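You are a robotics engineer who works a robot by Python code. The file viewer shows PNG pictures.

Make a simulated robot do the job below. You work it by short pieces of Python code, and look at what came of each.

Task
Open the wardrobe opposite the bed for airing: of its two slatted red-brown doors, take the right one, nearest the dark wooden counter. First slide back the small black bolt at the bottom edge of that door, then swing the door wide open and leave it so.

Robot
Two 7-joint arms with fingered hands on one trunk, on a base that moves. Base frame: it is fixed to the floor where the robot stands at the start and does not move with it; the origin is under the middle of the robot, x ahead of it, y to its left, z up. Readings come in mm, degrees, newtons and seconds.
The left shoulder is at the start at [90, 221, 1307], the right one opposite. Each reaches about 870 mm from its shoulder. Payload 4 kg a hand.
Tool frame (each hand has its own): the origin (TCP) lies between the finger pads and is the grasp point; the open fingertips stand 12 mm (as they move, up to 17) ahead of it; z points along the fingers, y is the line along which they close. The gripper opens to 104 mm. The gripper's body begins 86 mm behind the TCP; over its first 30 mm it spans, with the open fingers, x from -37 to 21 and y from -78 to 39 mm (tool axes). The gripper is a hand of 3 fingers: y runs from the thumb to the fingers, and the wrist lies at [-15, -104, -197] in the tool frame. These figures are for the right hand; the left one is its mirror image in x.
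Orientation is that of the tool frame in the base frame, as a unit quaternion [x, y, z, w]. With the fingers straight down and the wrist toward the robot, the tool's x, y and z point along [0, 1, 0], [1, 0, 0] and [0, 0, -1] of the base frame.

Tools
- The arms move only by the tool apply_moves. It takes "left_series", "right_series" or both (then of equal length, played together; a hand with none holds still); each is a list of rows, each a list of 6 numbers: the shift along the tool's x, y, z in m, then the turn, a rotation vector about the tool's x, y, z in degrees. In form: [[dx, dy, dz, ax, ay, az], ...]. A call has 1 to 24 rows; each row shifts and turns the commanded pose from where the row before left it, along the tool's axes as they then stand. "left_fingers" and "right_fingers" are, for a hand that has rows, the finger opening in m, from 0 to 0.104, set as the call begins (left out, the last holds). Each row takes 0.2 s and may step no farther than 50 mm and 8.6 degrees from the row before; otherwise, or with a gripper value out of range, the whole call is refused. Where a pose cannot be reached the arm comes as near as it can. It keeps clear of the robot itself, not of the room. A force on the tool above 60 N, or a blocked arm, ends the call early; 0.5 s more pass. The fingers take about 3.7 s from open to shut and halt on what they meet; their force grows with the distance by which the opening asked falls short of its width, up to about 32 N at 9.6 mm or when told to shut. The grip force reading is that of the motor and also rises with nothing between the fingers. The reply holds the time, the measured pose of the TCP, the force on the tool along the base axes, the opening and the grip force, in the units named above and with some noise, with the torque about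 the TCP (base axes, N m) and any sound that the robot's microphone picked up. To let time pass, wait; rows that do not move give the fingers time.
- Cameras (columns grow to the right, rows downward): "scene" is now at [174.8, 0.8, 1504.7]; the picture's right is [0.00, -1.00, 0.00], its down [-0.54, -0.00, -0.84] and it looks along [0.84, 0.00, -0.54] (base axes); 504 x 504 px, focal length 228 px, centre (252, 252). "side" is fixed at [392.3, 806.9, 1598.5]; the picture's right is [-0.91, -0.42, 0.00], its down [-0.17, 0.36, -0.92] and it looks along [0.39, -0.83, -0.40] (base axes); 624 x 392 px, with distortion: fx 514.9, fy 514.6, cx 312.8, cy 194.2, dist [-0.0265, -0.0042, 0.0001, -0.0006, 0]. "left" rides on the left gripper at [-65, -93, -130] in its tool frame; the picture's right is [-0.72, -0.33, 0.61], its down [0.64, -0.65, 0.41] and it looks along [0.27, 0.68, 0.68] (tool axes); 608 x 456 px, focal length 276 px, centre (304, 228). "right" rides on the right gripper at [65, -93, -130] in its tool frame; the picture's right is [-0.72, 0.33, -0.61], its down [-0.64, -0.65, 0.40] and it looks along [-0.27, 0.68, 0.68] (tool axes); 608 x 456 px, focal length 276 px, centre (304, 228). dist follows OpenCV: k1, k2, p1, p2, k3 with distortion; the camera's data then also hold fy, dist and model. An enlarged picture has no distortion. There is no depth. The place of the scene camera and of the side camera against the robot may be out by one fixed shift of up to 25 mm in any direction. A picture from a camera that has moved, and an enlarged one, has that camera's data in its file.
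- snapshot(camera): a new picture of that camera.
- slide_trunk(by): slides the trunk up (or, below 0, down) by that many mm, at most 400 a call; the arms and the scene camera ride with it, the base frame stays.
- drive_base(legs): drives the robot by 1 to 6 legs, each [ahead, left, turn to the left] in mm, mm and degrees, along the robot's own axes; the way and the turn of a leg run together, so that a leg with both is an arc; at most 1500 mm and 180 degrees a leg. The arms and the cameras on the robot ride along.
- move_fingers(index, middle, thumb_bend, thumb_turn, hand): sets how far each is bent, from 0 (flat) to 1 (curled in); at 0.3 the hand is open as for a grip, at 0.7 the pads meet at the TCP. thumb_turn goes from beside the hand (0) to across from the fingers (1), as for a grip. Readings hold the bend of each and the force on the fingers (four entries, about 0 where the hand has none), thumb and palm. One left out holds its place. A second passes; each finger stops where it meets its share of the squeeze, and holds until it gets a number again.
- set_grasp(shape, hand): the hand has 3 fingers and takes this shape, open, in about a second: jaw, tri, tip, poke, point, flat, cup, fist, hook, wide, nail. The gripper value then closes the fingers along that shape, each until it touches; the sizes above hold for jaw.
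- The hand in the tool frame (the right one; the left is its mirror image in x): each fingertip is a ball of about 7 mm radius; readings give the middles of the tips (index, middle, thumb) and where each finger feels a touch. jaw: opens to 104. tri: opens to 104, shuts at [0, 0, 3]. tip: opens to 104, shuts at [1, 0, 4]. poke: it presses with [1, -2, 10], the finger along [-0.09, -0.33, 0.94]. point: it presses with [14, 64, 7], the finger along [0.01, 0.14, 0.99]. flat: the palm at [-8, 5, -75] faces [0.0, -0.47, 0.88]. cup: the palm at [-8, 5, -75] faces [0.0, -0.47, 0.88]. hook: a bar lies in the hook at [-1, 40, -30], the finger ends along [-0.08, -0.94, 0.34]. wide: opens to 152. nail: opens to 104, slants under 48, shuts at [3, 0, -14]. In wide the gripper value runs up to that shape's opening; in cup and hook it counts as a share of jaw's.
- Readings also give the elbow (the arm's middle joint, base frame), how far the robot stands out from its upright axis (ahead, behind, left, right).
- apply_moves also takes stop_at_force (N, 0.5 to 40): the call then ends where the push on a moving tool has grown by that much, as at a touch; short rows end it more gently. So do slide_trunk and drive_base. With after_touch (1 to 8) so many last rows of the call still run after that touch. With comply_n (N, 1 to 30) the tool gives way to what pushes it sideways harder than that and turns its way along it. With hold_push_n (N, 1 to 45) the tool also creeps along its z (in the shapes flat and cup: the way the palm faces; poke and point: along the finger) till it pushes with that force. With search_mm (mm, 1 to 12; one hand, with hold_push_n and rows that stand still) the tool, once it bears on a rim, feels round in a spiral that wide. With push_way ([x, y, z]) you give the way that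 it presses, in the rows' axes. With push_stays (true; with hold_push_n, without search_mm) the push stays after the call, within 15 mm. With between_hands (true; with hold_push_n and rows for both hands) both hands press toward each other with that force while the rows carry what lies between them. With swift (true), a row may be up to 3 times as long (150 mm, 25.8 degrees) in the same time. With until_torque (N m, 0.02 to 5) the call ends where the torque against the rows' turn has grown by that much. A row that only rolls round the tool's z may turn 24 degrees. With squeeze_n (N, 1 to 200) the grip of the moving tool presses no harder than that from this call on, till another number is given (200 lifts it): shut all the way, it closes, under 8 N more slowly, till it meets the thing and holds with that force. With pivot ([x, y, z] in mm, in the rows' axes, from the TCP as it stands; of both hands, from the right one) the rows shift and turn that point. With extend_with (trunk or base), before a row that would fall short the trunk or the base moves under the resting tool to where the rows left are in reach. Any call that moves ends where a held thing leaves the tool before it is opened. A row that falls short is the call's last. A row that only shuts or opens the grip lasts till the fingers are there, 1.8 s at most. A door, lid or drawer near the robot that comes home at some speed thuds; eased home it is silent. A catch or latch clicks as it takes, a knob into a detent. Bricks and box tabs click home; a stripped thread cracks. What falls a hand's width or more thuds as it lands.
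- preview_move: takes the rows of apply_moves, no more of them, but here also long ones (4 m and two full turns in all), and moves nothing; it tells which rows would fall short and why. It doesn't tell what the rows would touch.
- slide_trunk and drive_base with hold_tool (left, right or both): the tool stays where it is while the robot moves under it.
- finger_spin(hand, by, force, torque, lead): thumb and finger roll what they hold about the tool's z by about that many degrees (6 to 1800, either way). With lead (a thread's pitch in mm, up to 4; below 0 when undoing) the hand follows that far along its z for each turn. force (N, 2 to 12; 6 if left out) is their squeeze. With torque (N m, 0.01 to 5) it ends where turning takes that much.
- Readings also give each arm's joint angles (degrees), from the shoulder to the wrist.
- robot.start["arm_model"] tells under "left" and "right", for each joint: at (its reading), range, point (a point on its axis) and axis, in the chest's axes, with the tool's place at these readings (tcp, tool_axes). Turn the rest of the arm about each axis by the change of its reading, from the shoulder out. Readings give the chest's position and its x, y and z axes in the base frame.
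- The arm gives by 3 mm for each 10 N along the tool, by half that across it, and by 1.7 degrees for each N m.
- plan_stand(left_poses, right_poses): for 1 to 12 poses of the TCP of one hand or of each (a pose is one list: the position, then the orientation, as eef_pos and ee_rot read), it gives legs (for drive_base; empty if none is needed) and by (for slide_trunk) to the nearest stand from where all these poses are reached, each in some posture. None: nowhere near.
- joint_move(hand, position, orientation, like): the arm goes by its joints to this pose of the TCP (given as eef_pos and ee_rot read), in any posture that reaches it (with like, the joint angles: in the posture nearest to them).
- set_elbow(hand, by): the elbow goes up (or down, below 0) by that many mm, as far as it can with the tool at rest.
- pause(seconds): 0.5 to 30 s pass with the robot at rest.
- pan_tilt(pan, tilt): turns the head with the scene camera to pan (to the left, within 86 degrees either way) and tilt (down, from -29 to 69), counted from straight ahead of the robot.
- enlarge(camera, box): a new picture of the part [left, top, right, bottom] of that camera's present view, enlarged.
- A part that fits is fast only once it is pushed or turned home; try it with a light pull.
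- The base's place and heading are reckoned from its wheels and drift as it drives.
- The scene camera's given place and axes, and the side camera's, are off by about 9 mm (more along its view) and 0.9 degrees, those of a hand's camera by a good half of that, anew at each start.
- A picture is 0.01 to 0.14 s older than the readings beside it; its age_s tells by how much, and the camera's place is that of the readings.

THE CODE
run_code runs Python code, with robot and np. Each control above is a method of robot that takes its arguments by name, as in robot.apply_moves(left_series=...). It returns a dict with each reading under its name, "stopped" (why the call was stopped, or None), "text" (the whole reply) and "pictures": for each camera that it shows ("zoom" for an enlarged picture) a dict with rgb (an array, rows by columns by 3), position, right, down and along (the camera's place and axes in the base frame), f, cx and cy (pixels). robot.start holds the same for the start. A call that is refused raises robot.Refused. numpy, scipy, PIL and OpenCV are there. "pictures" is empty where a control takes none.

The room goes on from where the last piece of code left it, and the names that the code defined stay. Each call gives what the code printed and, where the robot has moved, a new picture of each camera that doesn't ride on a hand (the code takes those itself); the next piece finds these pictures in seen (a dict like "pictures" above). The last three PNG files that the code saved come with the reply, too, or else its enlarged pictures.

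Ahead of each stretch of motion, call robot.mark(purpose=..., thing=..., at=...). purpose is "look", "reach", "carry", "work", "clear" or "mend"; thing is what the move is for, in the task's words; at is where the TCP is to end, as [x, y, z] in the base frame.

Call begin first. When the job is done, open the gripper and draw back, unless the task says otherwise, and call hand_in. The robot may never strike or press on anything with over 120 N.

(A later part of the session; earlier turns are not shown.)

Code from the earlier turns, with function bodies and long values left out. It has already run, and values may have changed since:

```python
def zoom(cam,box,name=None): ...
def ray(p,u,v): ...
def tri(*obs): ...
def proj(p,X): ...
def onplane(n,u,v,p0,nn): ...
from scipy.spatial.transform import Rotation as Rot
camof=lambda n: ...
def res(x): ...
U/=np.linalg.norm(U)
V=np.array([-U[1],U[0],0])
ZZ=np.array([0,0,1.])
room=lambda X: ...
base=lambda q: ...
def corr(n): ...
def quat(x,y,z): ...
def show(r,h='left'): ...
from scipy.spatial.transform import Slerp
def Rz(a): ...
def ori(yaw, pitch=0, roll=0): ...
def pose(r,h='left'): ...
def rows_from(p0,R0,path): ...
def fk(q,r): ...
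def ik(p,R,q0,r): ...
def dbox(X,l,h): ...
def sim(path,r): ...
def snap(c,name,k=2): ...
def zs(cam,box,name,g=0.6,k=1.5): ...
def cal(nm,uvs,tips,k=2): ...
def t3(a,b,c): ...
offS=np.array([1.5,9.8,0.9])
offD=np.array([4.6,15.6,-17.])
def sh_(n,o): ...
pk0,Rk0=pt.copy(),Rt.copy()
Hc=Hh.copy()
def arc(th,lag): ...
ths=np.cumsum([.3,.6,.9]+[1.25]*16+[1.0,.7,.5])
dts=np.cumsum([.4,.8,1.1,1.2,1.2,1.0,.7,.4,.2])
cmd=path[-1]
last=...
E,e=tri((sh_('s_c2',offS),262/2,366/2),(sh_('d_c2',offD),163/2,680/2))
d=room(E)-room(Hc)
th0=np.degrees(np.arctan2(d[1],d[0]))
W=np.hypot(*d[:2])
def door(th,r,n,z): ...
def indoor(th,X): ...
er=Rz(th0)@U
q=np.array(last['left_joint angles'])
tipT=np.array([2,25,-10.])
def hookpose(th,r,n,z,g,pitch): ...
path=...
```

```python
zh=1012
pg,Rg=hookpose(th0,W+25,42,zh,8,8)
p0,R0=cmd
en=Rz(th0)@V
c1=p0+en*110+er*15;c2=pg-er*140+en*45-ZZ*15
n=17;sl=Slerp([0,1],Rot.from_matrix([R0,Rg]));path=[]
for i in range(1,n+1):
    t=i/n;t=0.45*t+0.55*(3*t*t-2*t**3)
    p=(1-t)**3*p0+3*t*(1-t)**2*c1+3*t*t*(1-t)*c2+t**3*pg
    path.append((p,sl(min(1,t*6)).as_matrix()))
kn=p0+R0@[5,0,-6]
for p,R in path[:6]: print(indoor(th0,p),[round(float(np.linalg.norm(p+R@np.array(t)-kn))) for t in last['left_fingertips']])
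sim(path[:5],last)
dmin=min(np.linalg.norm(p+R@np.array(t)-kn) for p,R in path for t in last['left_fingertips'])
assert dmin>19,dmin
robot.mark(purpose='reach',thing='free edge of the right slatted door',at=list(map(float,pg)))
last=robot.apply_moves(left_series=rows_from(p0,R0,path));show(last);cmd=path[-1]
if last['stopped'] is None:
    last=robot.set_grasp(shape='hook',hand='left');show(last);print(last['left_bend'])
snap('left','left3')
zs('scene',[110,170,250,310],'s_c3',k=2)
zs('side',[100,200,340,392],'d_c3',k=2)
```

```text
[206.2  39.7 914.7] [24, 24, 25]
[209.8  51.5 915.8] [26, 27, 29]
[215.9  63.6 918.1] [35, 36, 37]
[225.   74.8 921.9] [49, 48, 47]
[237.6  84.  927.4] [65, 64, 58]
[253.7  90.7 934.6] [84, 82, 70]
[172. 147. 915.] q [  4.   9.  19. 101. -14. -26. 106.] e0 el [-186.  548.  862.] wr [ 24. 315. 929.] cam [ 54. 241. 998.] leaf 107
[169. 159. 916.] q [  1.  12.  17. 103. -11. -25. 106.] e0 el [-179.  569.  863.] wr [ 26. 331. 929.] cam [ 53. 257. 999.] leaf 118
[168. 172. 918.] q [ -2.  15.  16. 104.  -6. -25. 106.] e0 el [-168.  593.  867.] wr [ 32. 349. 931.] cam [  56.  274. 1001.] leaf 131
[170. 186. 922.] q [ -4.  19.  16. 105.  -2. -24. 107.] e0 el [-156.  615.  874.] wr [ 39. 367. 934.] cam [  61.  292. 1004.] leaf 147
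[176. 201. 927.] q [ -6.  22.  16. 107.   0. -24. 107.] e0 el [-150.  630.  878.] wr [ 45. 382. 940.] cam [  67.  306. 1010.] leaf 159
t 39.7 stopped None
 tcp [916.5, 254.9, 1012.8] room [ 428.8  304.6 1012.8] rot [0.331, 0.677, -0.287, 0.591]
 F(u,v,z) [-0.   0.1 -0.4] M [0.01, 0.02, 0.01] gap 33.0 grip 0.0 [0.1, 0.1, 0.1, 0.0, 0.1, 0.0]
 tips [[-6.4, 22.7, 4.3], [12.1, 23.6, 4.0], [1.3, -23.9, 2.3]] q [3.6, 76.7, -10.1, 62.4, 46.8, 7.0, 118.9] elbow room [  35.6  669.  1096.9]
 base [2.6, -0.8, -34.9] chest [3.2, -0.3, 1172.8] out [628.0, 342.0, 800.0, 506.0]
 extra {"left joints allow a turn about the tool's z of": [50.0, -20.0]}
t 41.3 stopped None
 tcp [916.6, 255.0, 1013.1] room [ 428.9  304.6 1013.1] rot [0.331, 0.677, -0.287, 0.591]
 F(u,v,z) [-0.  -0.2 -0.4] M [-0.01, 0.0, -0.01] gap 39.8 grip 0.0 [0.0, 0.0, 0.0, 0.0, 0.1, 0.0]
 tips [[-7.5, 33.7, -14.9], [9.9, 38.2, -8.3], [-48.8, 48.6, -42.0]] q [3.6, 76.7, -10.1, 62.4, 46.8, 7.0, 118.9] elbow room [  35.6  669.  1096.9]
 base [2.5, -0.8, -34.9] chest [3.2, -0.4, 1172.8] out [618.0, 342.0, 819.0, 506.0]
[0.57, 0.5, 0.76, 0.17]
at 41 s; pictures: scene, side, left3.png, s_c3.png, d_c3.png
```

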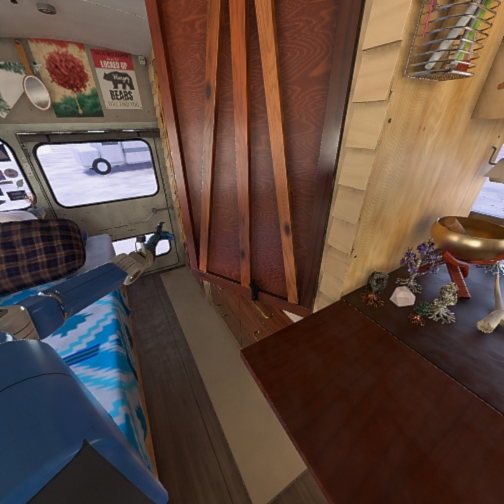

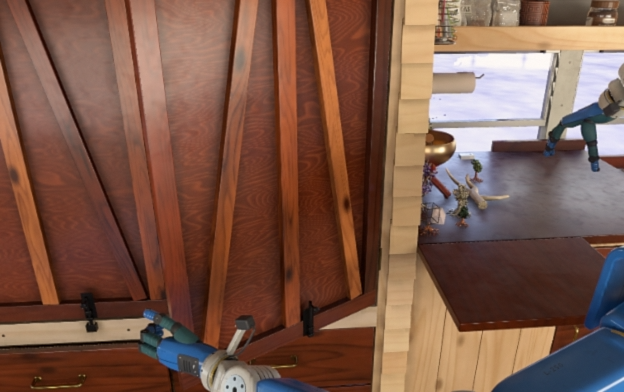

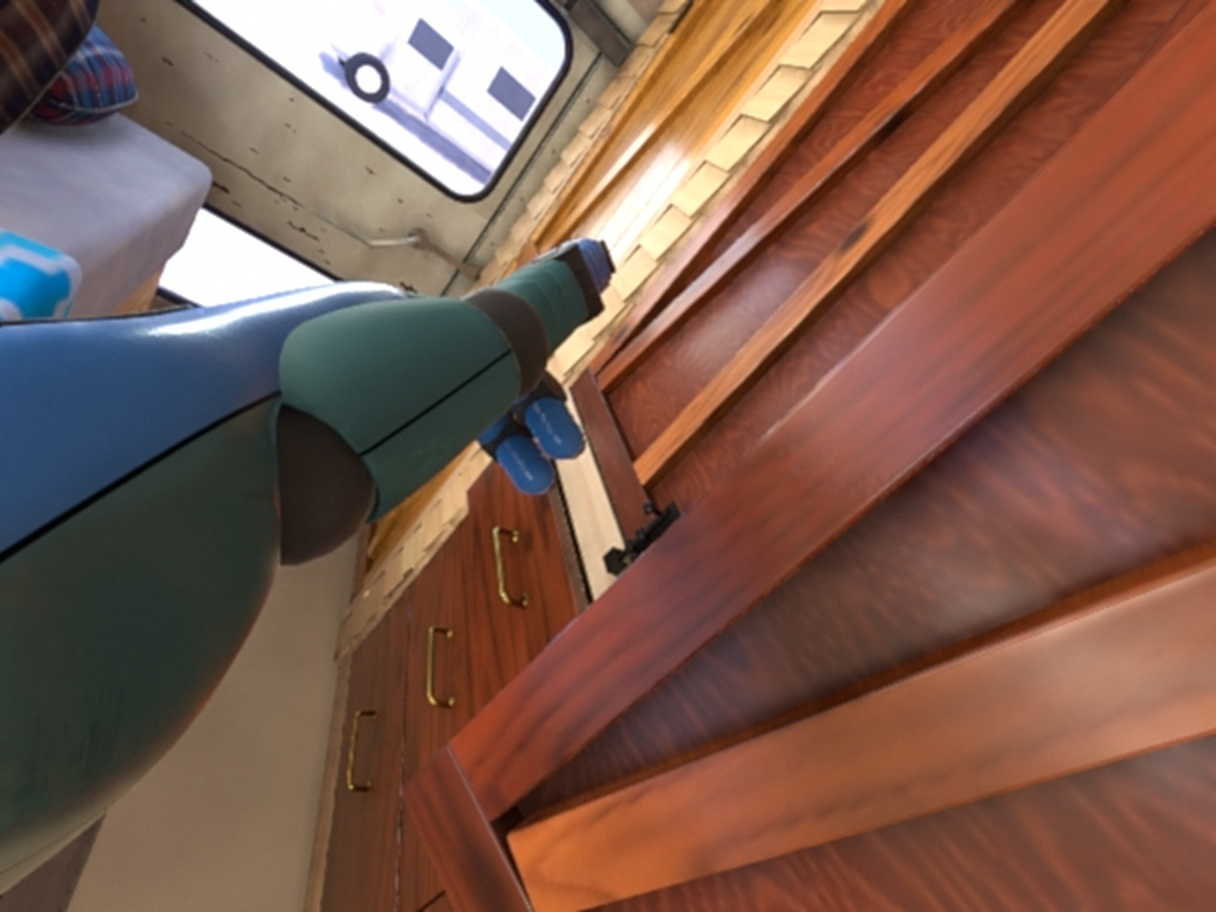

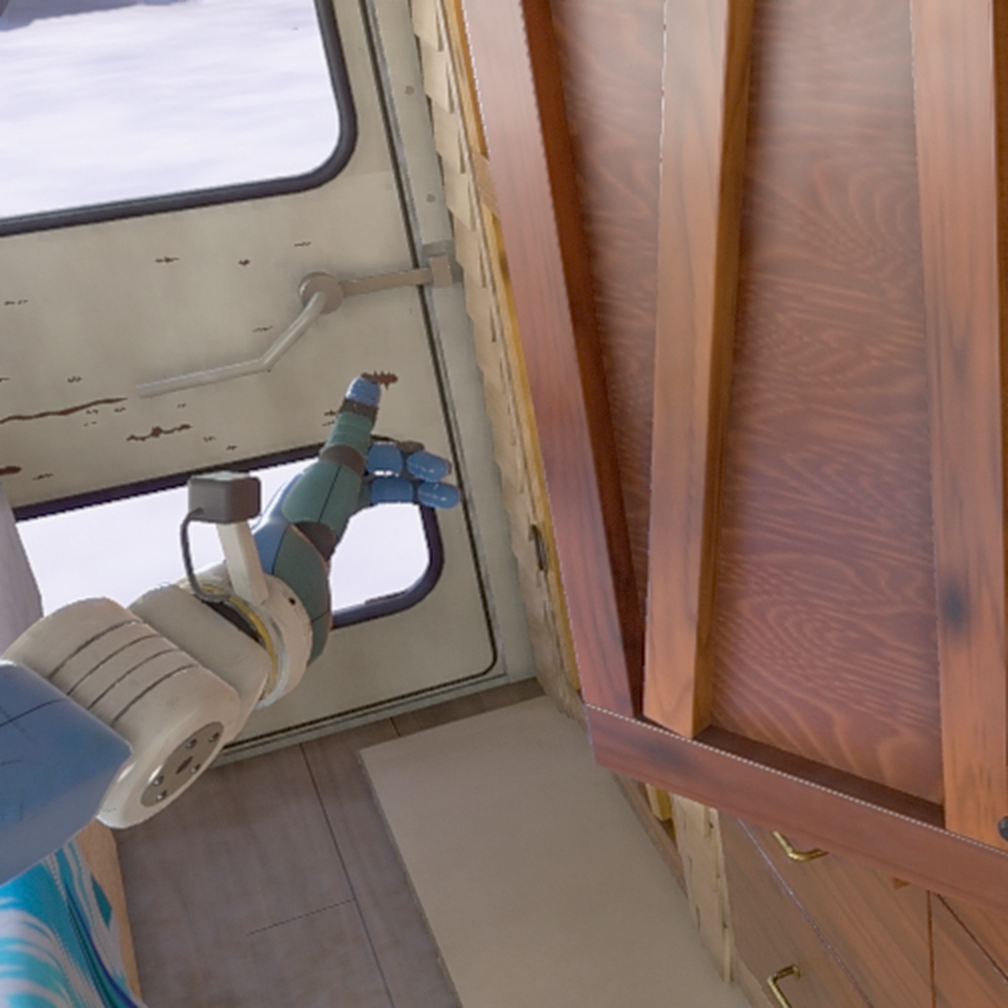

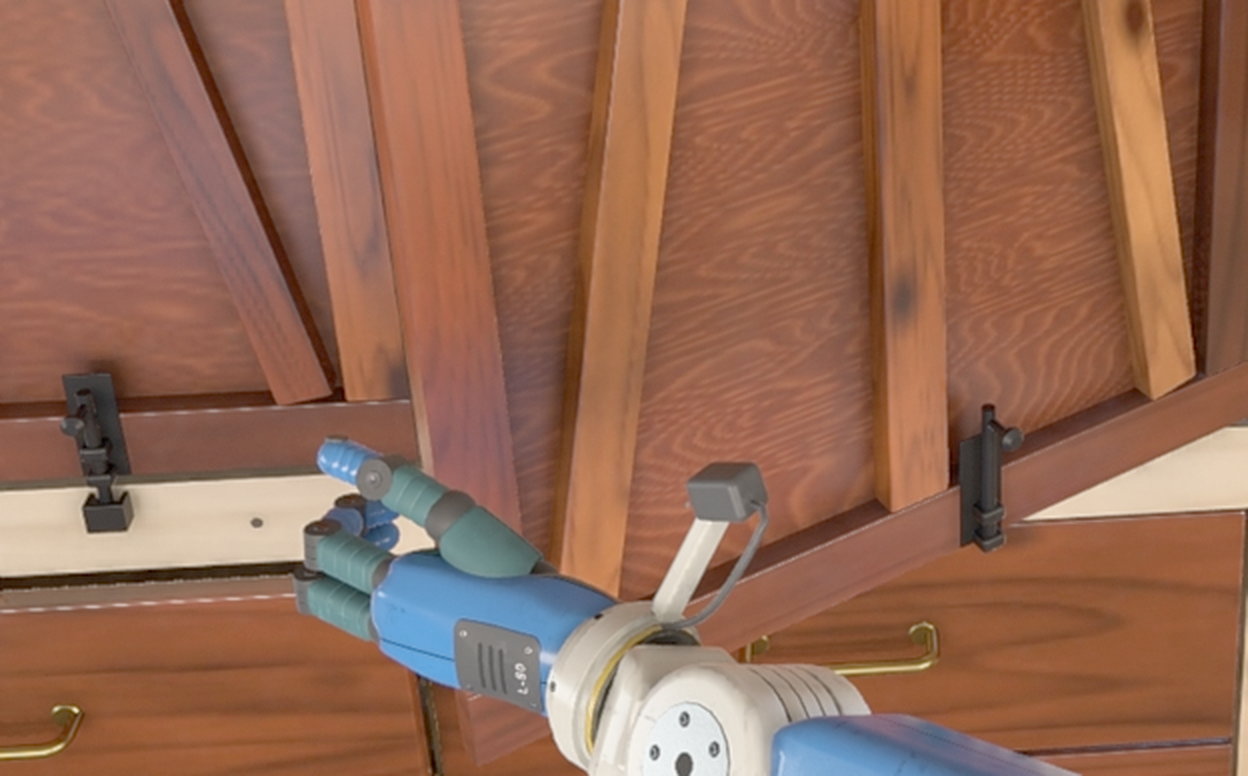

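```python
pt,Rt=pose(last);tips=[pt+Rt@t for t in np.array(last['left_fingertips'])]
cl=cal('left3',[(565,438),(535,474),None],tips)
cs=cal('s_c3',[(437,468),(445,495),(364,390)],tips)
cd=cal('d_c3',[None,(383,535),(335,455)],tips)
E2,e=t3((447,746),(586,705),(470,697));print('edge',indoor(th0,E2),e)
hp={}
for nm,a in dict(IP=[(575,283),(357,412),(374,478)],MCP=[(505,340),(342,457),(447,513)],thenar=[(400,400),(322,500),(490,545)],iDIP=[None,(408,455),(350,512)],iPIP=[None,(378,450),(320,540)]).items():
    X,e=t3(*a);hp[nm]=Rt.T@(X-pt);print(nm,hp[nm],np.round(e,1),indoor(th0,X))
for T in tips: print(indoor(th0,T))
print('tcp',indoor(th0,pt),'cmd',indoor(th0,cmd[0]))
# depth of the panel behind the stile's face
for uv in[(570,300),(596,300)]: print(indoor(th0,onplane(cs,uv[0]/2,uv[1]/2,door(th0,W-38,0,0),er)))
for uv in[(373,0),(356,0)]: print(indoor(th0,onplane(cd,uv[0]/2,uv[1]/2,E2,er)))
```

```text
left3 [[-0.7, -5.1, -1.7], [0.0, -5.4, 0.1]]
s_c3 [[-0.8, 7.7, 4.6], [-0.1, 6.5, 4.9], [-0.3, 5.2, 4.7]]
d_c3 [[1.9, 18.9, -15.8], [2.1, 18.1, -15.8]]
edge [507.1   3.  863.4] [3.0204467051080304, 0.7393713966999368, 2.7483690022592806]
IP [-44.5  33.  -52.8] [2.9 0.9 2.6] [ 556.1   74.3 1064.4]
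MCP [-31.6   5.7 -69.6] [0.4 0.9 0.8] [ 537.8  101.6 1053.9]
thenar [-19.  -11.4 -84.6] [3.2 0.2 3. ] [ 528.4  123.5 1043.4]
iDIP [-11.2  48.3 -23.1] [0.3 0.3] [ 560.8   45.4 1027.5]
iPIP [ -9.3  60.2 -35.2] [1.8 1.8] [ 576.5   52.3 1027.3]
[ 544.5   43.9 1022.7]
[ 547.1   38.3 1004.5]
[ 566.2   57.9 1067.3]
tcp [ 508.1   44.  1013.1] cmd [ 506.3   42.3 1012.6]
[ 470.3    4.5 1115.4]
[ 470.3  -12.8 1109.9]
[ 507.1   -6.4 1231.4]
[ 507.1  -30.  1222.7]
at 41 s; pictures: none, as the robot has not moved
```

```python
p0,R0=cmd;bias=cmd[0]-pt
pg=door(th0,494,-41,1016)+bias
fr=np.array([.2,.5,.78,.93,1,1,1]);fn=np.array([.08,.25,.47,.68,.85,.96,1])
d=pg-p0
path=[(p0+er*(d@er)*a+(d-er*(d@er))*b,R0) for a,b in zip(fr,fn)]
rows=rows_from(p0,R0,path);t=robot.preview_move(left_series=rows)['text'];print(t)
assert t.startswith('every')
robot.mark(purpose='reach',thing='free edge of the right slatted door',at=list(map(float,pg)))
last=robot.apply_moves(left_series=rows);show(last);cmd=path[-1]
pt,Rt=pose(last);print([indoor(th0,pt+Rt@t) for t in np.array(last['left_fingertips'])])
if last['stopped'] is None and max(last['left_finger forces'])<1:
    last=robot.move_fingers(index=0.8,middle=0.8,hand='left');show(last);print(last['left_bend'])
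    pt,Rt=pose(last);print([indoor(th0,pt+Rt@t) for t in np.array(last['left_fingertips'])])
snap('left','left4')
zs('scene',[110,170,250,310],'s_c4',k=2)
zs('side',[100,200,340,392],'d_c4',k=2)
```

```text
every row is in reach
left fingertips at the last pose, as now bent (base frame): [[1001.0, 232.0, 1026.0], [1007.0, 232.0, 1007.0], [999.0, 258.0, 1070.0]]
t 43.1 stopped None
 tcp [982.3, 201.2, 1014.5] room [ 459.4  225.4 1014.5] rot [0.331, 0.677, -0.288, 0.59]
 F(u,v,z) [-0.  -0.4 -0.4] M [0.03, 0.03, 0.03] gap 39.7 grip 0.0 [0.1, 0.0, 0.1, 0.0, 0.0, 0.0]
 tips [[-8.4, 34.8, -15.7], [9.8, 36.9, -10.9], [-49.0, 47.8, -41.9]] q [33.8, 72.8, -40.7, 42.2, 41.9, 11.2, 129.6] elbow room [  57.   566.2 1109.5]
 base [2.5, -0.8, -34.9] chest [3.5, -0.8, 1172.8] out [703.0, 342.0, 813.0, 506.0]
 extra {"left joints allow a turn about the tool's z of": [20.0, -10.0]}
[array([ 531.5,  -39.7, 1025. ]), array([ 532.6,  -42.6, 1006.3]), array([ 551.3,  -25.8, 1068.8])]
t 44.4 stopped None
 tcp [982.3, 201.3, 1014.7] room [ 459.4  225.4 1014.7] rot [0.331, 0.677, -0.288, 0.591]
 F(u,v,z) [0.8 0.4 0.6] M [-0.04, -0.01, 0.02] gap 45.5 grip 0.1 [0.0, 0.0, 0.0, 0.1, 0.0, 0.0]
 tips [[-8.6, 19.1, -7.7], [11.6, 18.4, -5.3], [-49.0, 47.8, -41.9]] q [33.7, 72.8, -40.6, 42.3, 42.0, 11.1, 129.5] elbow room [  56.2  567.3 1108.3]
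 base [2.5, -0.8, -34.9] chest [3.5, -0.6, 1172.8] out [704.0, 342.0, 796.0, 506.0]
 extra {'left_mean force': [0.05, -0.23, 0.17], 'right_mean force': [-0.05, -0.07, -0.03]}
[0.7, 0.68, 0.77, 0.13]
[array([ 514. ,  -41. , 1024.3]), array([ 513.6,  -40.4, 1003.9]), array([ 551.4,  -25.6, 1069. ])]
at 44 s; pictures: scene, side, left4.png, s_c4.png, d_c4.png
```

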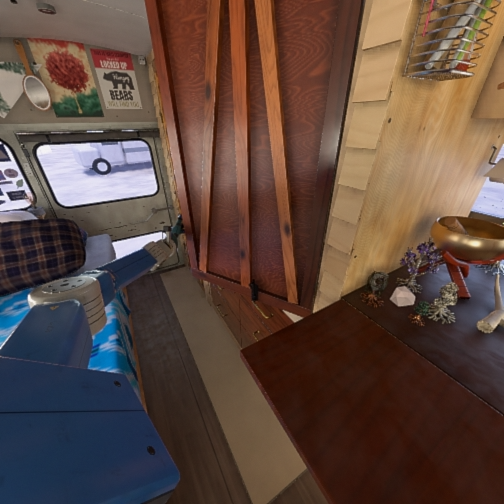

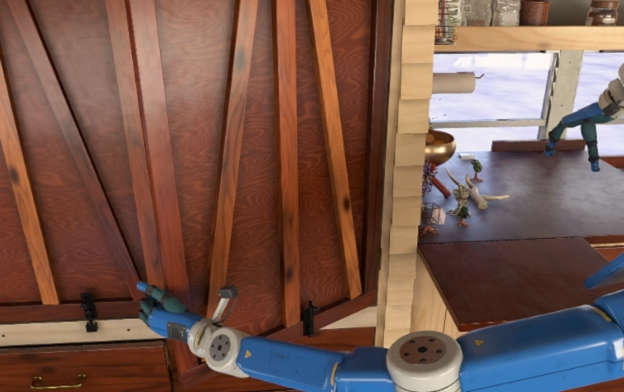

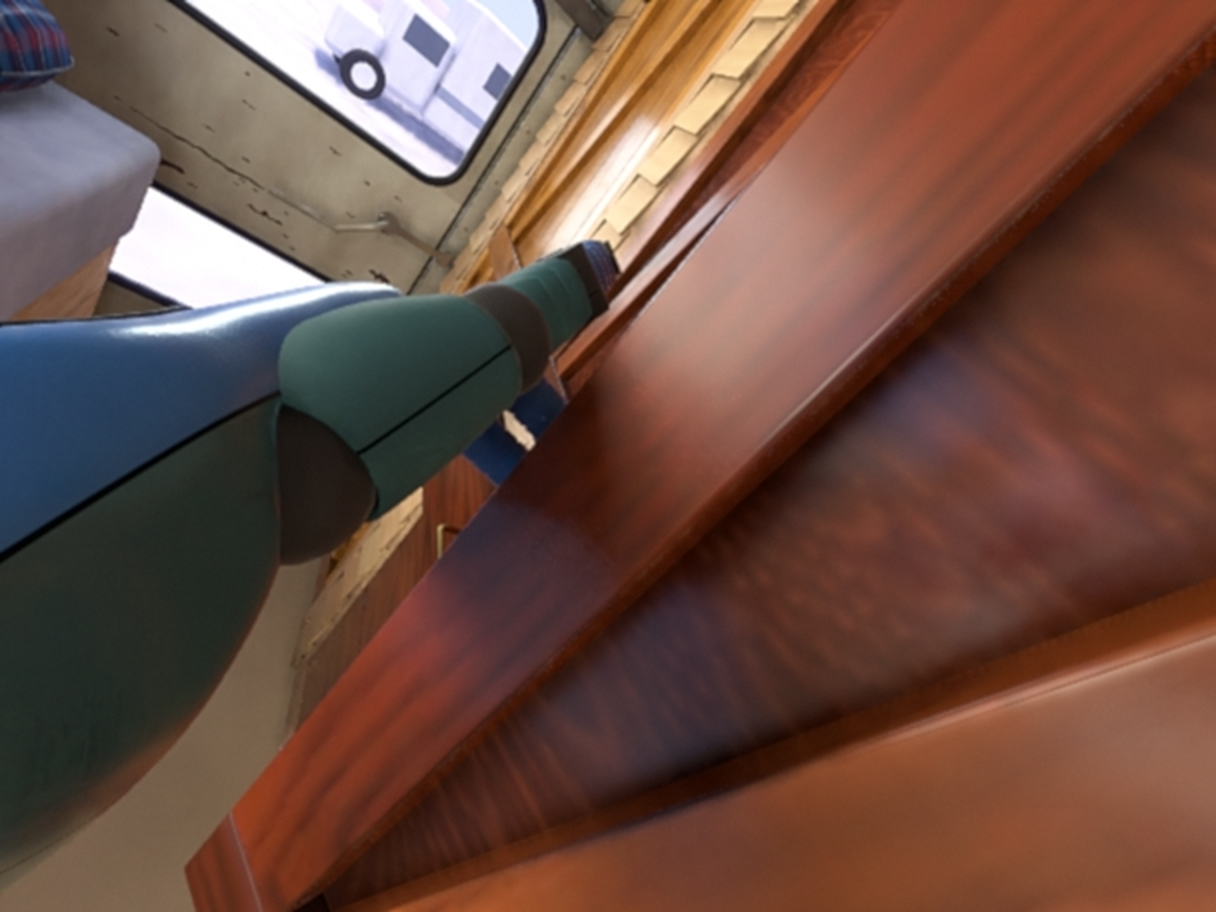

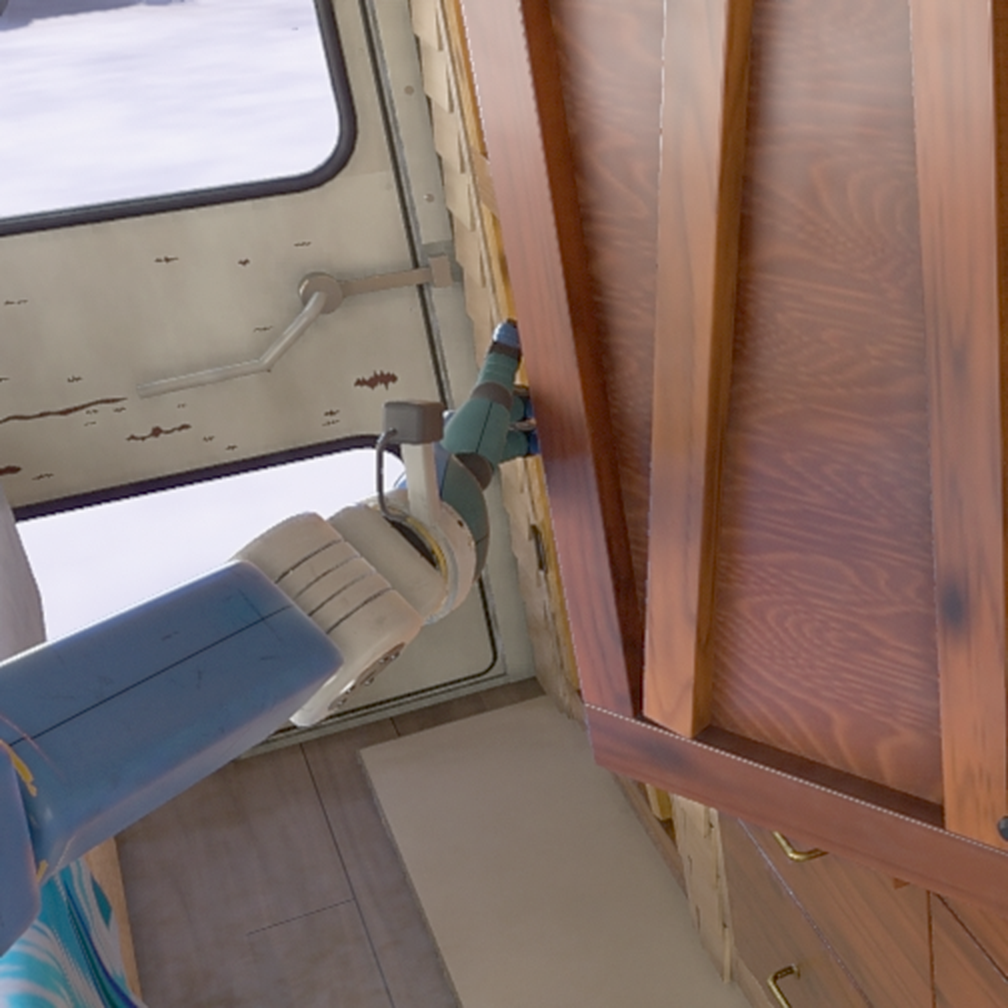

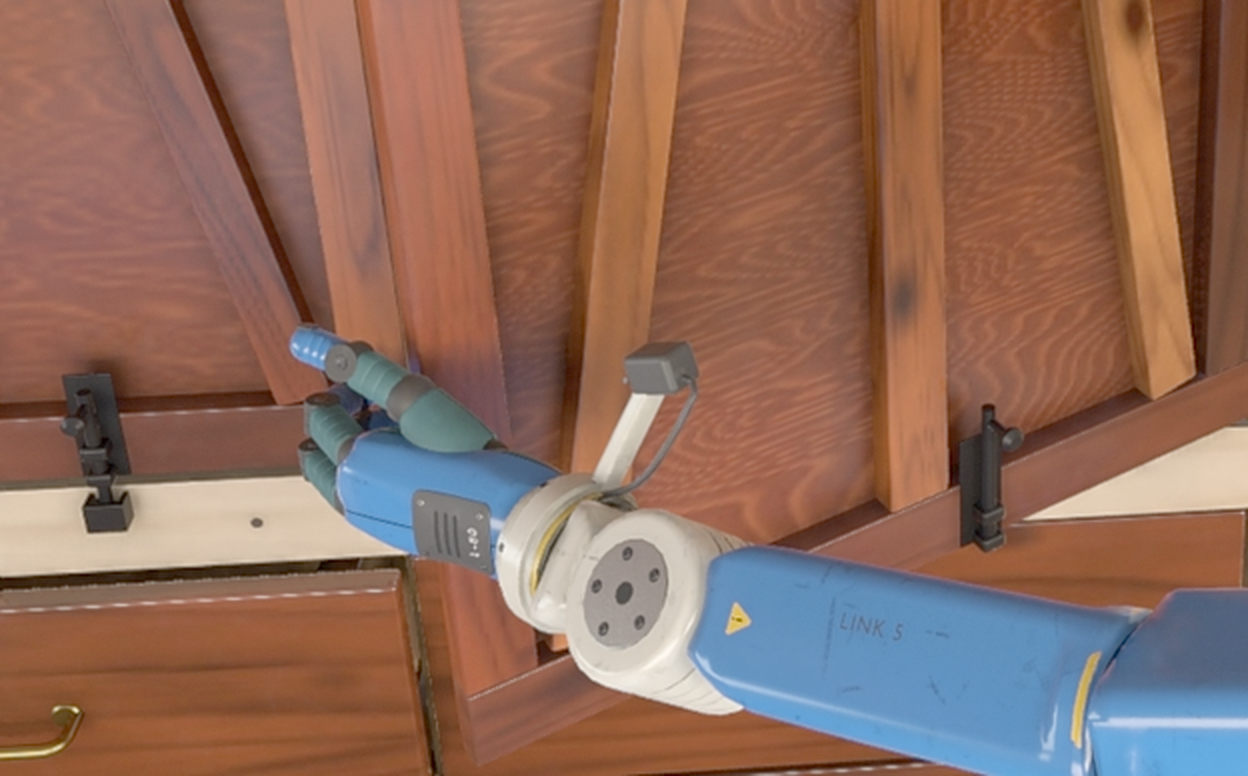

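```python
rs=robot.snapshot(camera='left');print(rs['text'][:600])
pv=robot.preview_move(left_series=[[0]*6]);print(pv['text']);
for k,v in pv.items():
    if 'fingertips' in k: print([indoor(th0,np.array(t)) for t in v],[cmd[1].T@(np.array(t)-pt) for t in v])
```

```text
taken
every row is in reach
left fingertips at the last pose, as now bent (base frame): [[993.0, 218.0, 1025.0], [993.0, 217.0, 1006.0], [999.0, 258.0, 1070.0]]
[array([ 513.7,  -40.7, 1025. ]), array([ 512.9,  -41.2, 1006. ]), array([ 551.5,  -26.1, 1070. ])] [array([-9.3, 18.7, -8.1]), array([ 9.4, 18.1, -4.6]), array([-49.9,  47.9, -42.1])]
at 44 s; pictures: scene, side
```

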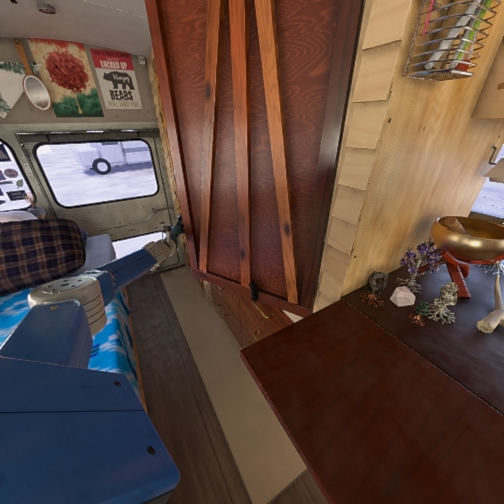

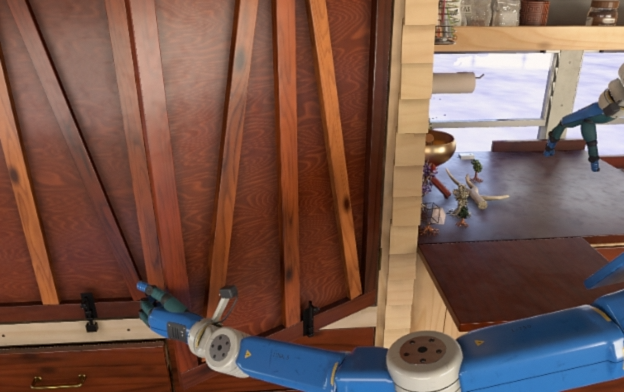

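```python
last=robot.pause(seconds=1.0);show(last);print(last['left_bend'])
pt,Rt=pose(last);print([indoor(th0,pt+Rt@t) for t in np.array(last['left_fingertips'])])
zs('side',[120,260,224,360],'d_c5',k=2)
```

```text
t 45.4 stopped None
 tcp [982.5, 201.2, 1014.7] room [ 459.6  225.3 1014.7] rot [0.331, 0.677, -0.288, 0.591]
 F(u,v,z) [ 1.  -0.3 -0.4] M [0.0, -0.01, -0.01] gap 56.8 grip 0.2 [0.0, 0.6, 0.0, 0.0, 0.0, 0.0]
 tips [[-5.5, 3.4, -7.0], [10.6, -3.3, -13.0], [-49.0, 47.8, -41.9]] q [33.8, 72.8, -40.6, 42.2, 42.0, 11.1, 129.5] elbow room [  54.   566.7 1111.2]
 base [2.6, -0.8, -34.9] chest [3.6, -0.6, 1172.8] out [697.0, 342.0, 796.0, 506.0]
 extra {'left_mean force': [0.11, 0.06, 0.09], 'left_touch': [None, [10.6, -5.6, -18.6], None], 'right_mean force': [-0.11, -0.05, 0.05]}
[0.75, 0.77, 0.77, 0.13]
[array([ 499.4,  -35.5, 1021.1]), array([ 496.4,  -25.4, 1006. ]), array([ 551.4,  -25.8, 1069. ])]
at 45 s; pictures: scene, side, d_c5.png
```

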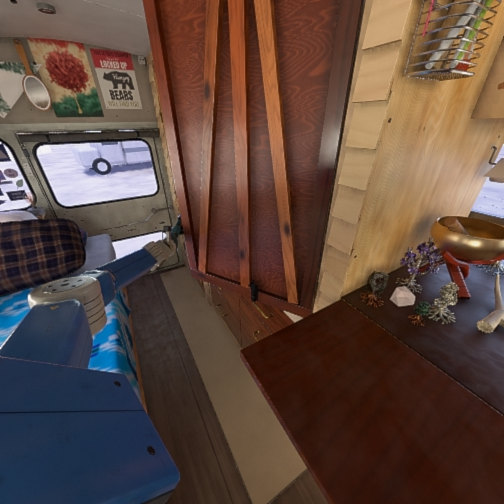

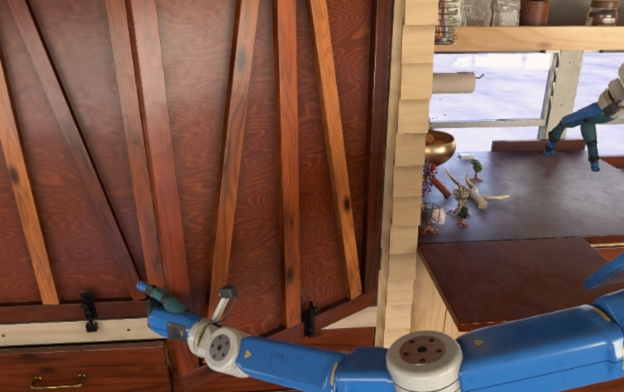

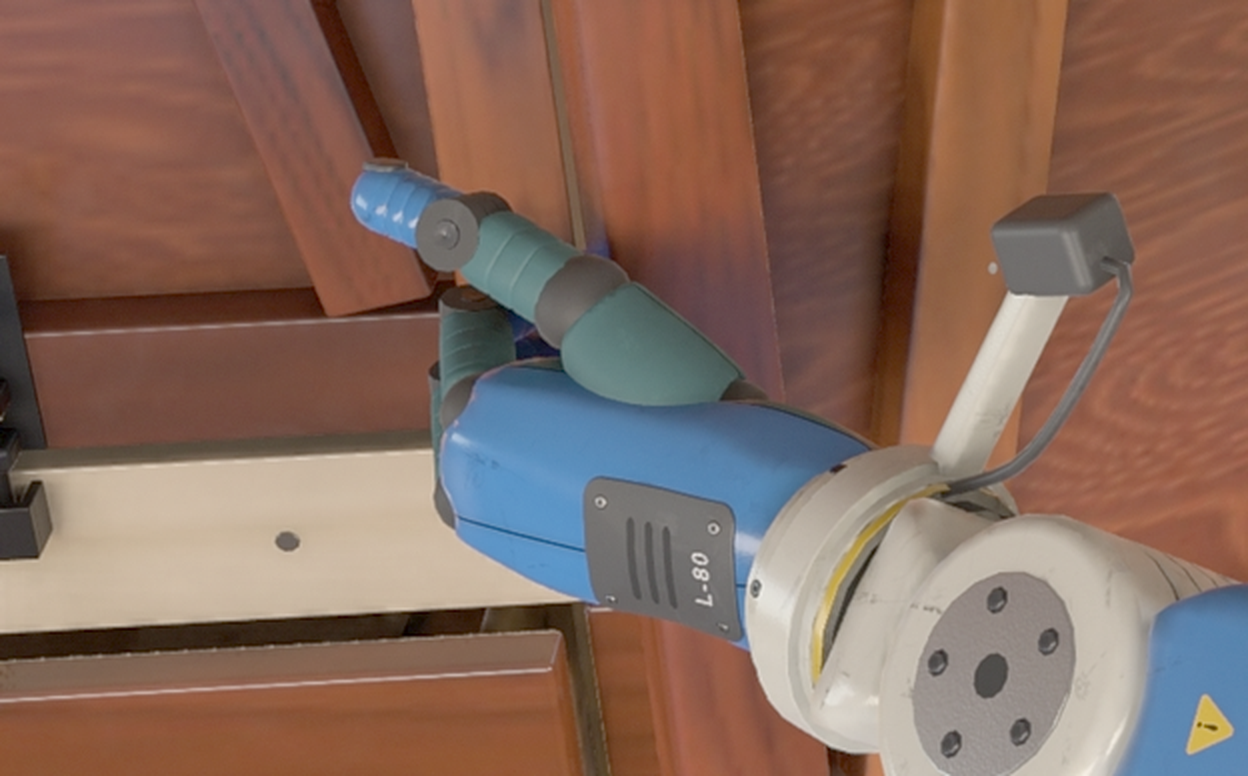

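```python
tipT=np.array(last['left_fingertips'][1])
bias=cmd[0]-pt;print(bias)
r0,n0,z0=indoor(th0,pt+Rt@tipT)
ths=th0+np.degrees((n0+31)/r0);print(ths)
def sw(th,dr=0,dn=0,dz=0):
    f=(th-ths)/(93-ths)
    r=np.interp(th,[ths,ths+8,ths+30],[r0-0.3,r0-3,r0-9])
    g=8-22*max(0,f)**2
    p,R=hookpose(th,r+dr,-31+dn,z0+dz,g,8);return p+bias,R
n=20;w=np.minimum(1,np.minimum((np.arange(n)+.7)/5,(n-np.arange(n)-.3)/5));tt=ths+(65-ths)*np.cumsum(w)/w.sum()
path=[sw(t) for t in tt]
print(sw(ths)[0]-cmd[0])
allp=[sw(t) for t in np.linspace(ths,94,14)[1:]]
sim(allp,last)
t=robot.preview_move(left_series=rows_from(*cmd,allp))['text'];print(t)
assert t.startswith('every')
robot.mark(purpose='work',thing='right slatted door of the wardrobe',at=list(map(float,path[-1][0])))
last=robot.apply_moves(left_series=rows_from(*cmd,path));show(last);cmd=path[-1]
pt,Rt=pose(last);print([indoor(65,pt+Rt@t) for t in np.array(last['left_fingertips'])])
snap('left','left5')
```

```text
[ 1.6 -2.9  0.8]
31.363782620783685
[-0.  -0.1 -0.1]
[ 437.  257. 1015.] q [ 19.  75. -23.  55.  44.   7. 123.] e0 el [  50.  619. 1098.] wr [ 307.  438. 1028.] cam [ 329.  363. 1098.] leaf 351
[ 412.  290. 1015.] q [  3.  74.  -6.  66.  43.   3. 119.] e0 el [  34.  667. 1085.] wr [ 283.  472. 1028.] cam [ 304.  397. 1098.] leaf 371
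[ 384.  321. 1015.] q [-10.  72.   7.  75.  42.   1. 118.] e0 el [  14.  709. 1078.] wr [ 257.  505. 1028.] cam [ 278.  429. 1098.] leaf 383
[ 354.  349. 1015.] q [-22.  70.  16.  84.  41.   1. 117.] e0 el [  -8.  745. 1075.] wr [ 230.  535. 1028.] cam [ 249.  459. 1098.] leaf 390
[ 322.  375. 1015.] q [-31.  67.  23.  91.  41.   1. 117.] e0 el [ -33.  778. 1076.] wr [ 202.  563. 1028.] cam [ 219.  487. 1098.] leaf 392
[ 287.  398. 1015.] q [-40.  64.  29.  98.  41.   2. 116.] e0 el [ -58.  807. 1082.] wr [ 172.  589. 1028.] cam [ 188.  512. 1098.] leaf 391
[ 252.  419. 1015.] q [-48.  61.  33. 105.  40.   4. 116.] e0 el [ -84.  832. 1092.] wr [ 142.  613. 1028.] cam [ 156.  536. 1098.] leaf 390
[ 214.  437. 1015.] q [-55.  59.  35. 110.  40.   7. 117.] e0 el [-111.  854. 1105.] wr [ 112.  635. 1028.] cam [ 122.  557. 1098.] leaf 391
[ 175.  451. 1015.] q [-62.  56.  37. 116.  39.  10. 117.] e0 el [-137.  871. 1120.] wr [  81.  654. 1028.] cam [  89.  576. 1098.] leaf 393
[ 135.  463. 1015.] q [-66.  50.  38. 121.  23.  12. 129.] e0 el [-170.  884. 1121.] wr [  50.  669. 1028.] cam [  54.  591. 1098.] leaf 395
[  94.  471. 1015.] q [-66.  41.  40. 126. -10.  15. 158.] e0 el [-215.  890. 1098.] wr [  19.  682. 1028.] cam [  20.  603. 1098.] leaf 397
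[  53.  476. 1015.] q [-66.  33.  41. 130. -29.  20. 172.] e1 el [-257.  889. 1079.] wr [ -10.  690. 1026.] cam [ -15.  612. 1098.] leaf 398
[  11.  478. 1015.] q [-66.  26.  40. 133. -33.  27. 172.] e8 el [-294.  882. 1063.] wr [ -37.  695. 1018.] cam [ -49.  617. 1098.] leaf 398
every row is in reach
left fingertips at the last pose, as now bent (base frame): [[466.0, 205.0, 1021.0], [459.0, 212.0, 1006.0], [503.0, 245.0, 1069.0]]
t 50.0 stopped None
 tcp [706.4, 267.3, 1014.3] room [ 252.3  419.3 1014.3] rot [0.371, 0.656, -0.321, 0.573]
 F(u,v,z) [0.3 0.2 0.2] M [-0.02, 0.01, -0.01] gap 65.3 grip 0.2 [0.3, 0.1, 0.0, 0.1, 0.0, 0.0]
 tips [[-4.0, -12.2, -15.3], [9.6, -9.8, -16.2], [-49.0, 47.8, -41.9]] q [-48.4, 61.2, 32.7, 105.1, 46.9, 4.5, 109.7] elbow room [ -89.   828.6 1091. ]
 base [2.5, -0.8, -34.9] chest [2.8, 0.5, 1173.6] out [571.0, 342.0, 696.0, 506.0]
 extra {"left joints allow a turn about the tool's z of": [360.0, -20.0]}
[array([ 481.5,  -23.9, 1020.3]), array([ 485. ,  -24.8, 1007. ]), array([ 526.3,  -68.3, 1068.8])]
at 50 s; pictures: scene, side, left5.png
```

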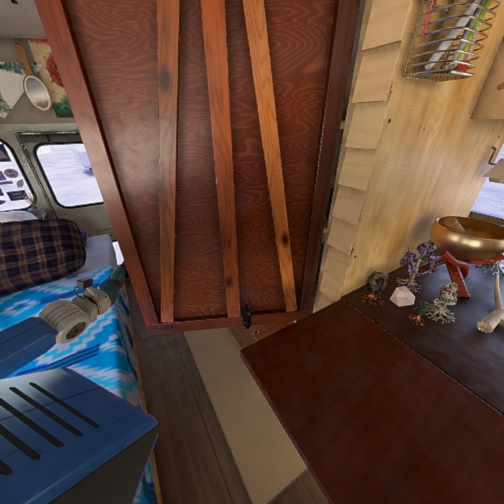

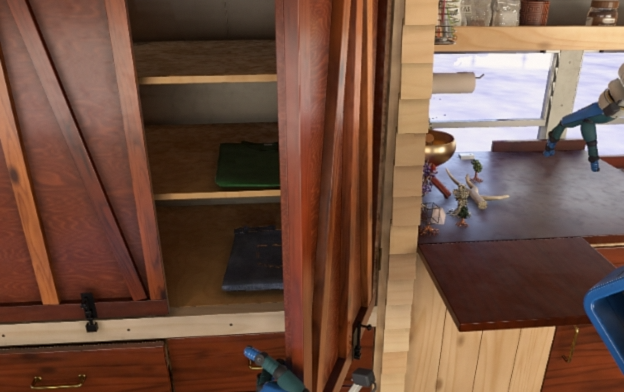

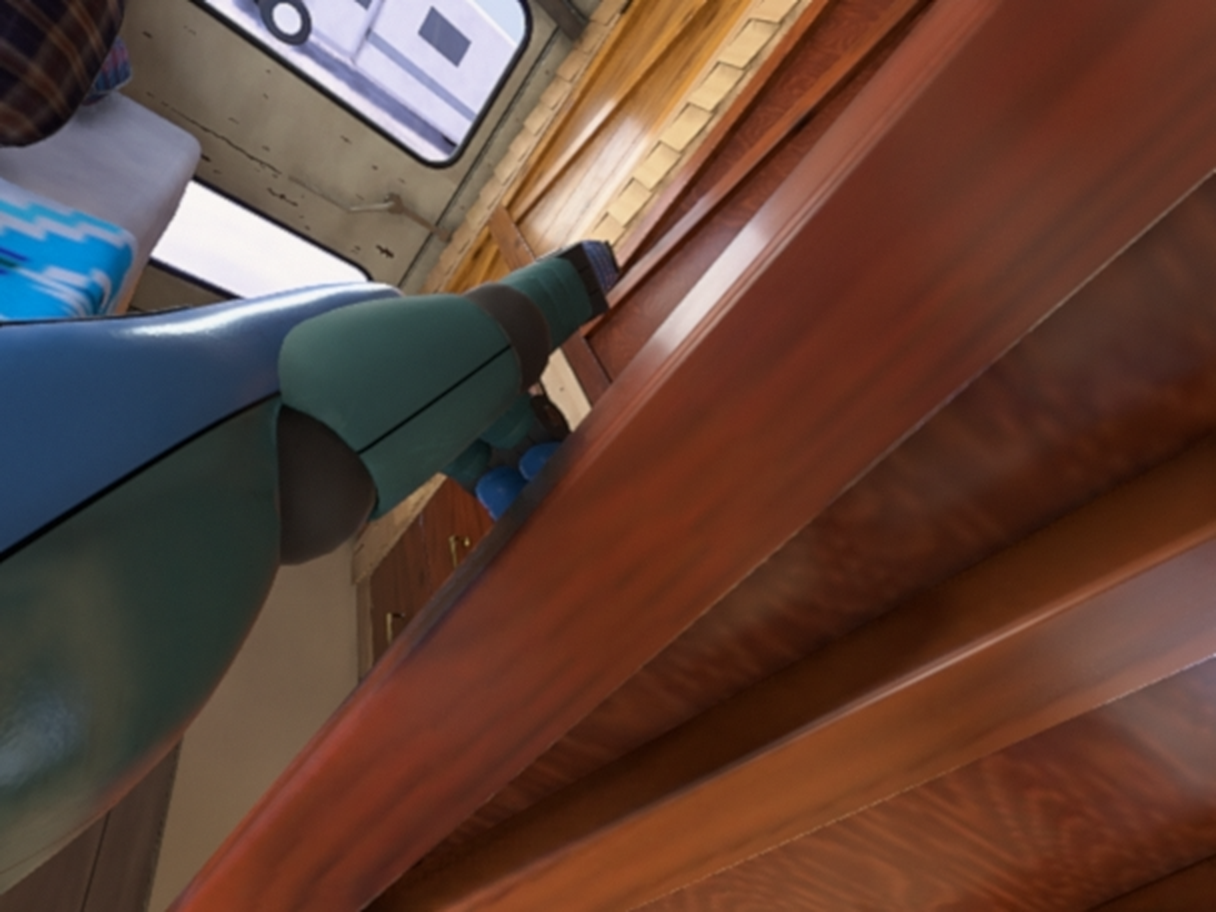

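```python
def sw2(th,dr=0,dn=0,dz=0):
    g65=8-22*((65-ths)/(93-ths))**2
    g=np.interp(th,[65,97],[g65,-14])
    p,R=hookpose(th,r0-9+dr,-31+dn,z0+dz,g,8);return p+bias,R
print(sw2(65)[0]-cmd[0])
allp=[sw2(t) for t in np.linspace(65,96,17)[1:]]+[sw2(96,10,-20,-5),sw2(96,50,-35,-15),sw2(96,100,-45,-25),sw2(96,150,-50,-30)]
t=robot.preview_move(left_series=rows_from(*cmd,allp))['text'];print(t)
n=13;w=np.minimum(1,np.minimum((np.arange(n)+.7)/4,(n-np.arange(n)-.3)/5));tt=65+(83-65)*np.cumsum(w)/w.sum()
path=[sw2(t) for t in tt]
assert t.startswith('every')
robot.mark(purpose='work',thing='right slatted door of the wardrobe',at=list(map(float,path[-1][0])))
last=robot.apply_moves(left_series=rows_from(*cmd,path));show(last);cmd=path[-1]
pt,Rt=pose(last);print([indoor(83,pt+Rt@t) for t in np.array(last['left_fingertips'])])
snap('left','left6')
```

```text
[0. 0. 0.]
left hand would fall short: row 14, 15, 16, 17, 18 (row 14: joint 1, 7 at its end (1 is at the shoulder); short by 18.0 mm and 1.0 degrees; another posture of the arm reaches the last pose; with extend_with the robot looks for a place from which the rows are in reach)
left fingertips at the last pose, as now bent (base frame): [[389.0, 350.0, 990.0], [390.0, 354.0, 976.0], [441.0, 388.0, 1038.0]]
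Traceback (most recent call last):
  File "code32", line 11, in <module>
    assert t.startswith('every')
           ~~~~~~~~~~~~^^^^^^^^^
AssertionError
at 50 s; pictures: scene, side
```

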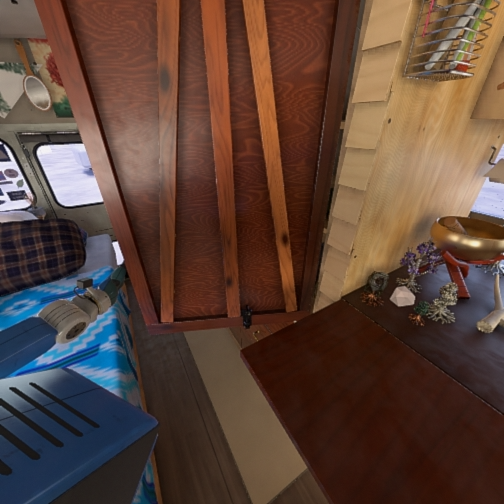

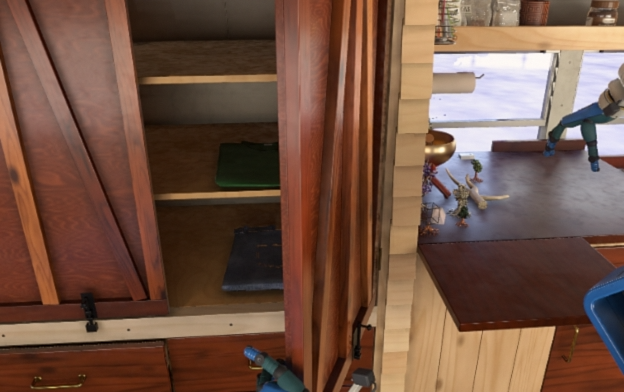

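```python
pt,Rt=pose(last)
tipT=np.mean(last['left_fingertips'][:2],0);bias=cmd[0]-pt
r1,n1,z1=indoor(65,pt+Rt@tipT);th1=65+np.degrees((n1+31)/r1);g65=8-22*((65-ths)/(93-ths))**2
r1,n1,z1=indoor(th1,pt+cmd[1]@tipT);print(th1,r1,n1,z1,bias)
def sw3(th,dr=0,dn=0,dz=0,ge=-5,pe=0):
    g=np.interp(th,[th1,95],[g65,ge]);pi=np.interp(th,[th1,85],[8,pe])
    p,R=hookpose(th,r1+dr,n1+dn,z1+dz,g,pi);return p+bias,R
for ge,pe in[(0,8),(-5,8),(0,0),(-7,0),(-3,-7),(-10,-7)]:
    k=dict(ge=ge,pe=pe)
    allp=[sw3(t,**k) for t in np.linspace(th1,96,17)[1:]]+[sw3(96,10,-20,-5,**k),sw3(96,50,-35,-25,**k),sw3(96,100,-45,-50,**k),sw3(96,150,-50,-70,**k)]
    print(ge,pe,robot.preview_move(left_series=rows_from(*cmd,allp))['text'].split('\n')[0][:200])
    q=np.array(last['left_joint angles'])
    for p,R in allp[:16]: q,e=ik(p,R,q,last)
    print('   ',q.round(),round(e),room(fk(q,last)[2][3]))
```

```text
65.78796094135514 482.91599613111043 -31.01671504281023 1013.7192257476445 [ 0.5 -0.9  1.1]
0 8 left hand would fall short: row 13, 14, 15, 16, 17, 18, 19 (row 13: joint 1, 7 at its end (1 is at the shoulder); short by 17.0 mm and 0.0 degrees; another posture of the arm reaches the last pose; wi
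    [-66.  16.  33. 142. -42.  12. 172.] 17 [-346.1  864.4 1041.4]
-5 8 left hand would fall short: row 13, 14, 15, 16, 17, 18 (row 13: joint 1, 7 at its end (1 is at the shoulder); short by 9.0 mm and 0.0 degrees; another posture of the arm reaches the last pose; with ex
    [-66.  19.  35. 139. -39.  17. 172.] 15 [-330.9  871.1 1047.4]
0 0 every row is in reach
    [-66.  13.  33. 142. -36.  13. 169.] 0 [-356.9  859.2 1037.6]
-7 0 every row is in reach
    [-66.  18.  35. 138. -29.  20. 167.] 0 [-331.5  870.8 1047.1]
-3 -7 every row is in reach
    [-66.  18.  29. 138.  -3.  19. 141.] 0 [-336.7  867.9 1043.7]
-10 -7 every row is in reach
    [-66.  23.  31. 134.  -5.  25. 147.] 0 [-310.1  877.8 1054. ]
at 50 s; pictures: scene, side
```

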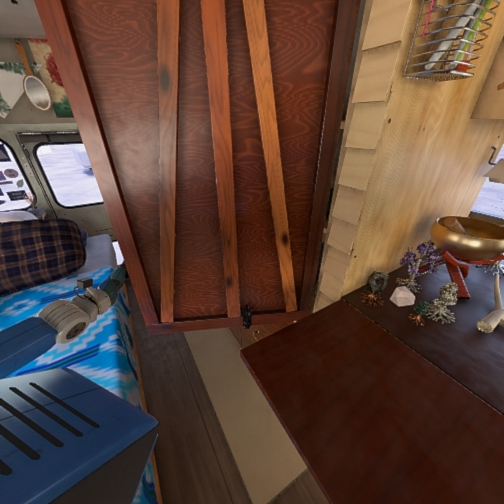

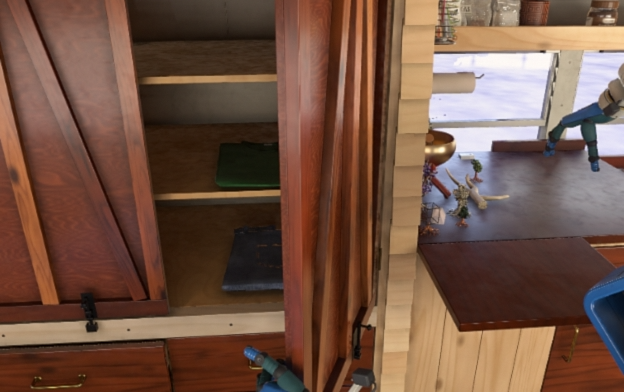

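```python
k=dict(ge=-7,pe=-9)
n=14;w=np.minimum(1,np.minimum((np.arange(n)+.7)/4,(n-np.arange(n)-.3)/5));tt=th1+(84-th1)*np.cumsum(w)/w.sum()
path=[sw3(t,**k) for t in tt]
t=robot.preview_move(left_series=rows_from(*cmd,path+[sw3(a,**k) for a in(86,88,90,92,94,96)]))['text'];print(t)
assert t.startswith('every')
robot.mark(purpose='work',thing='right slatted door of the wardrobe',at=list(map(float,path[-1][0])))
last=robot.apply_moves(left_series=rows_from(*cmd,path));show(last);cmd=path[-1]
pt,Rt=pose(last);print([indoor(84,pt+Rt@t) for t in np.array(last['left_fingertips'])])
snap('left','left6')
```

```text
every row is in reach
left fingertips at the last pose, as now bent (base frame): [[445.0, 200.0, 1021.0], [447.0, 201.0, 1006.0], [487.0, 256.0, 1061.0]]
t 53.3 stopped None
 tcp [551.8, 236.9, 1020.3] room [ 102.9  469.3 1020.3] rot [0.347, 0.555, -0.399, 0.643]
 F(u,v,z) [ 1.2 -0.3  0.4] M [0.02, -0.01, -0.02] gap 65.4 grip 0.5 [0.4, 0.0, 0.0, 0.0, 0.1, 0.0]
 tips [[-4.0, -12.2, -15.3], [9.6, -9.8, -16.2], [-49.0, 47.8, -41.9]] q [-61.5, 40.3, 30.6, 123.2, 37.9, 22.3, 113.7] elbow room [-210.   879.7 1071.5]
 base [2.5, -0.8, -34.9] chest [2.0, 0.6, 1172.9] out [571.0, 342.0, 587.0, 506.0]
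 extra {'left_touch': [[-4.9, -19.1, -14.3], None, None], "left joints allow a turn about the tool's z of": [360.0, -10.0]}
[array([ 483.9,  -26.7, 1022. ]), array([ 482.9,  -29.2, 1008.4]), array([ 519.3,  -85. , 1062.9])]
at 53 s; pictures: scene, side, left6.png
```

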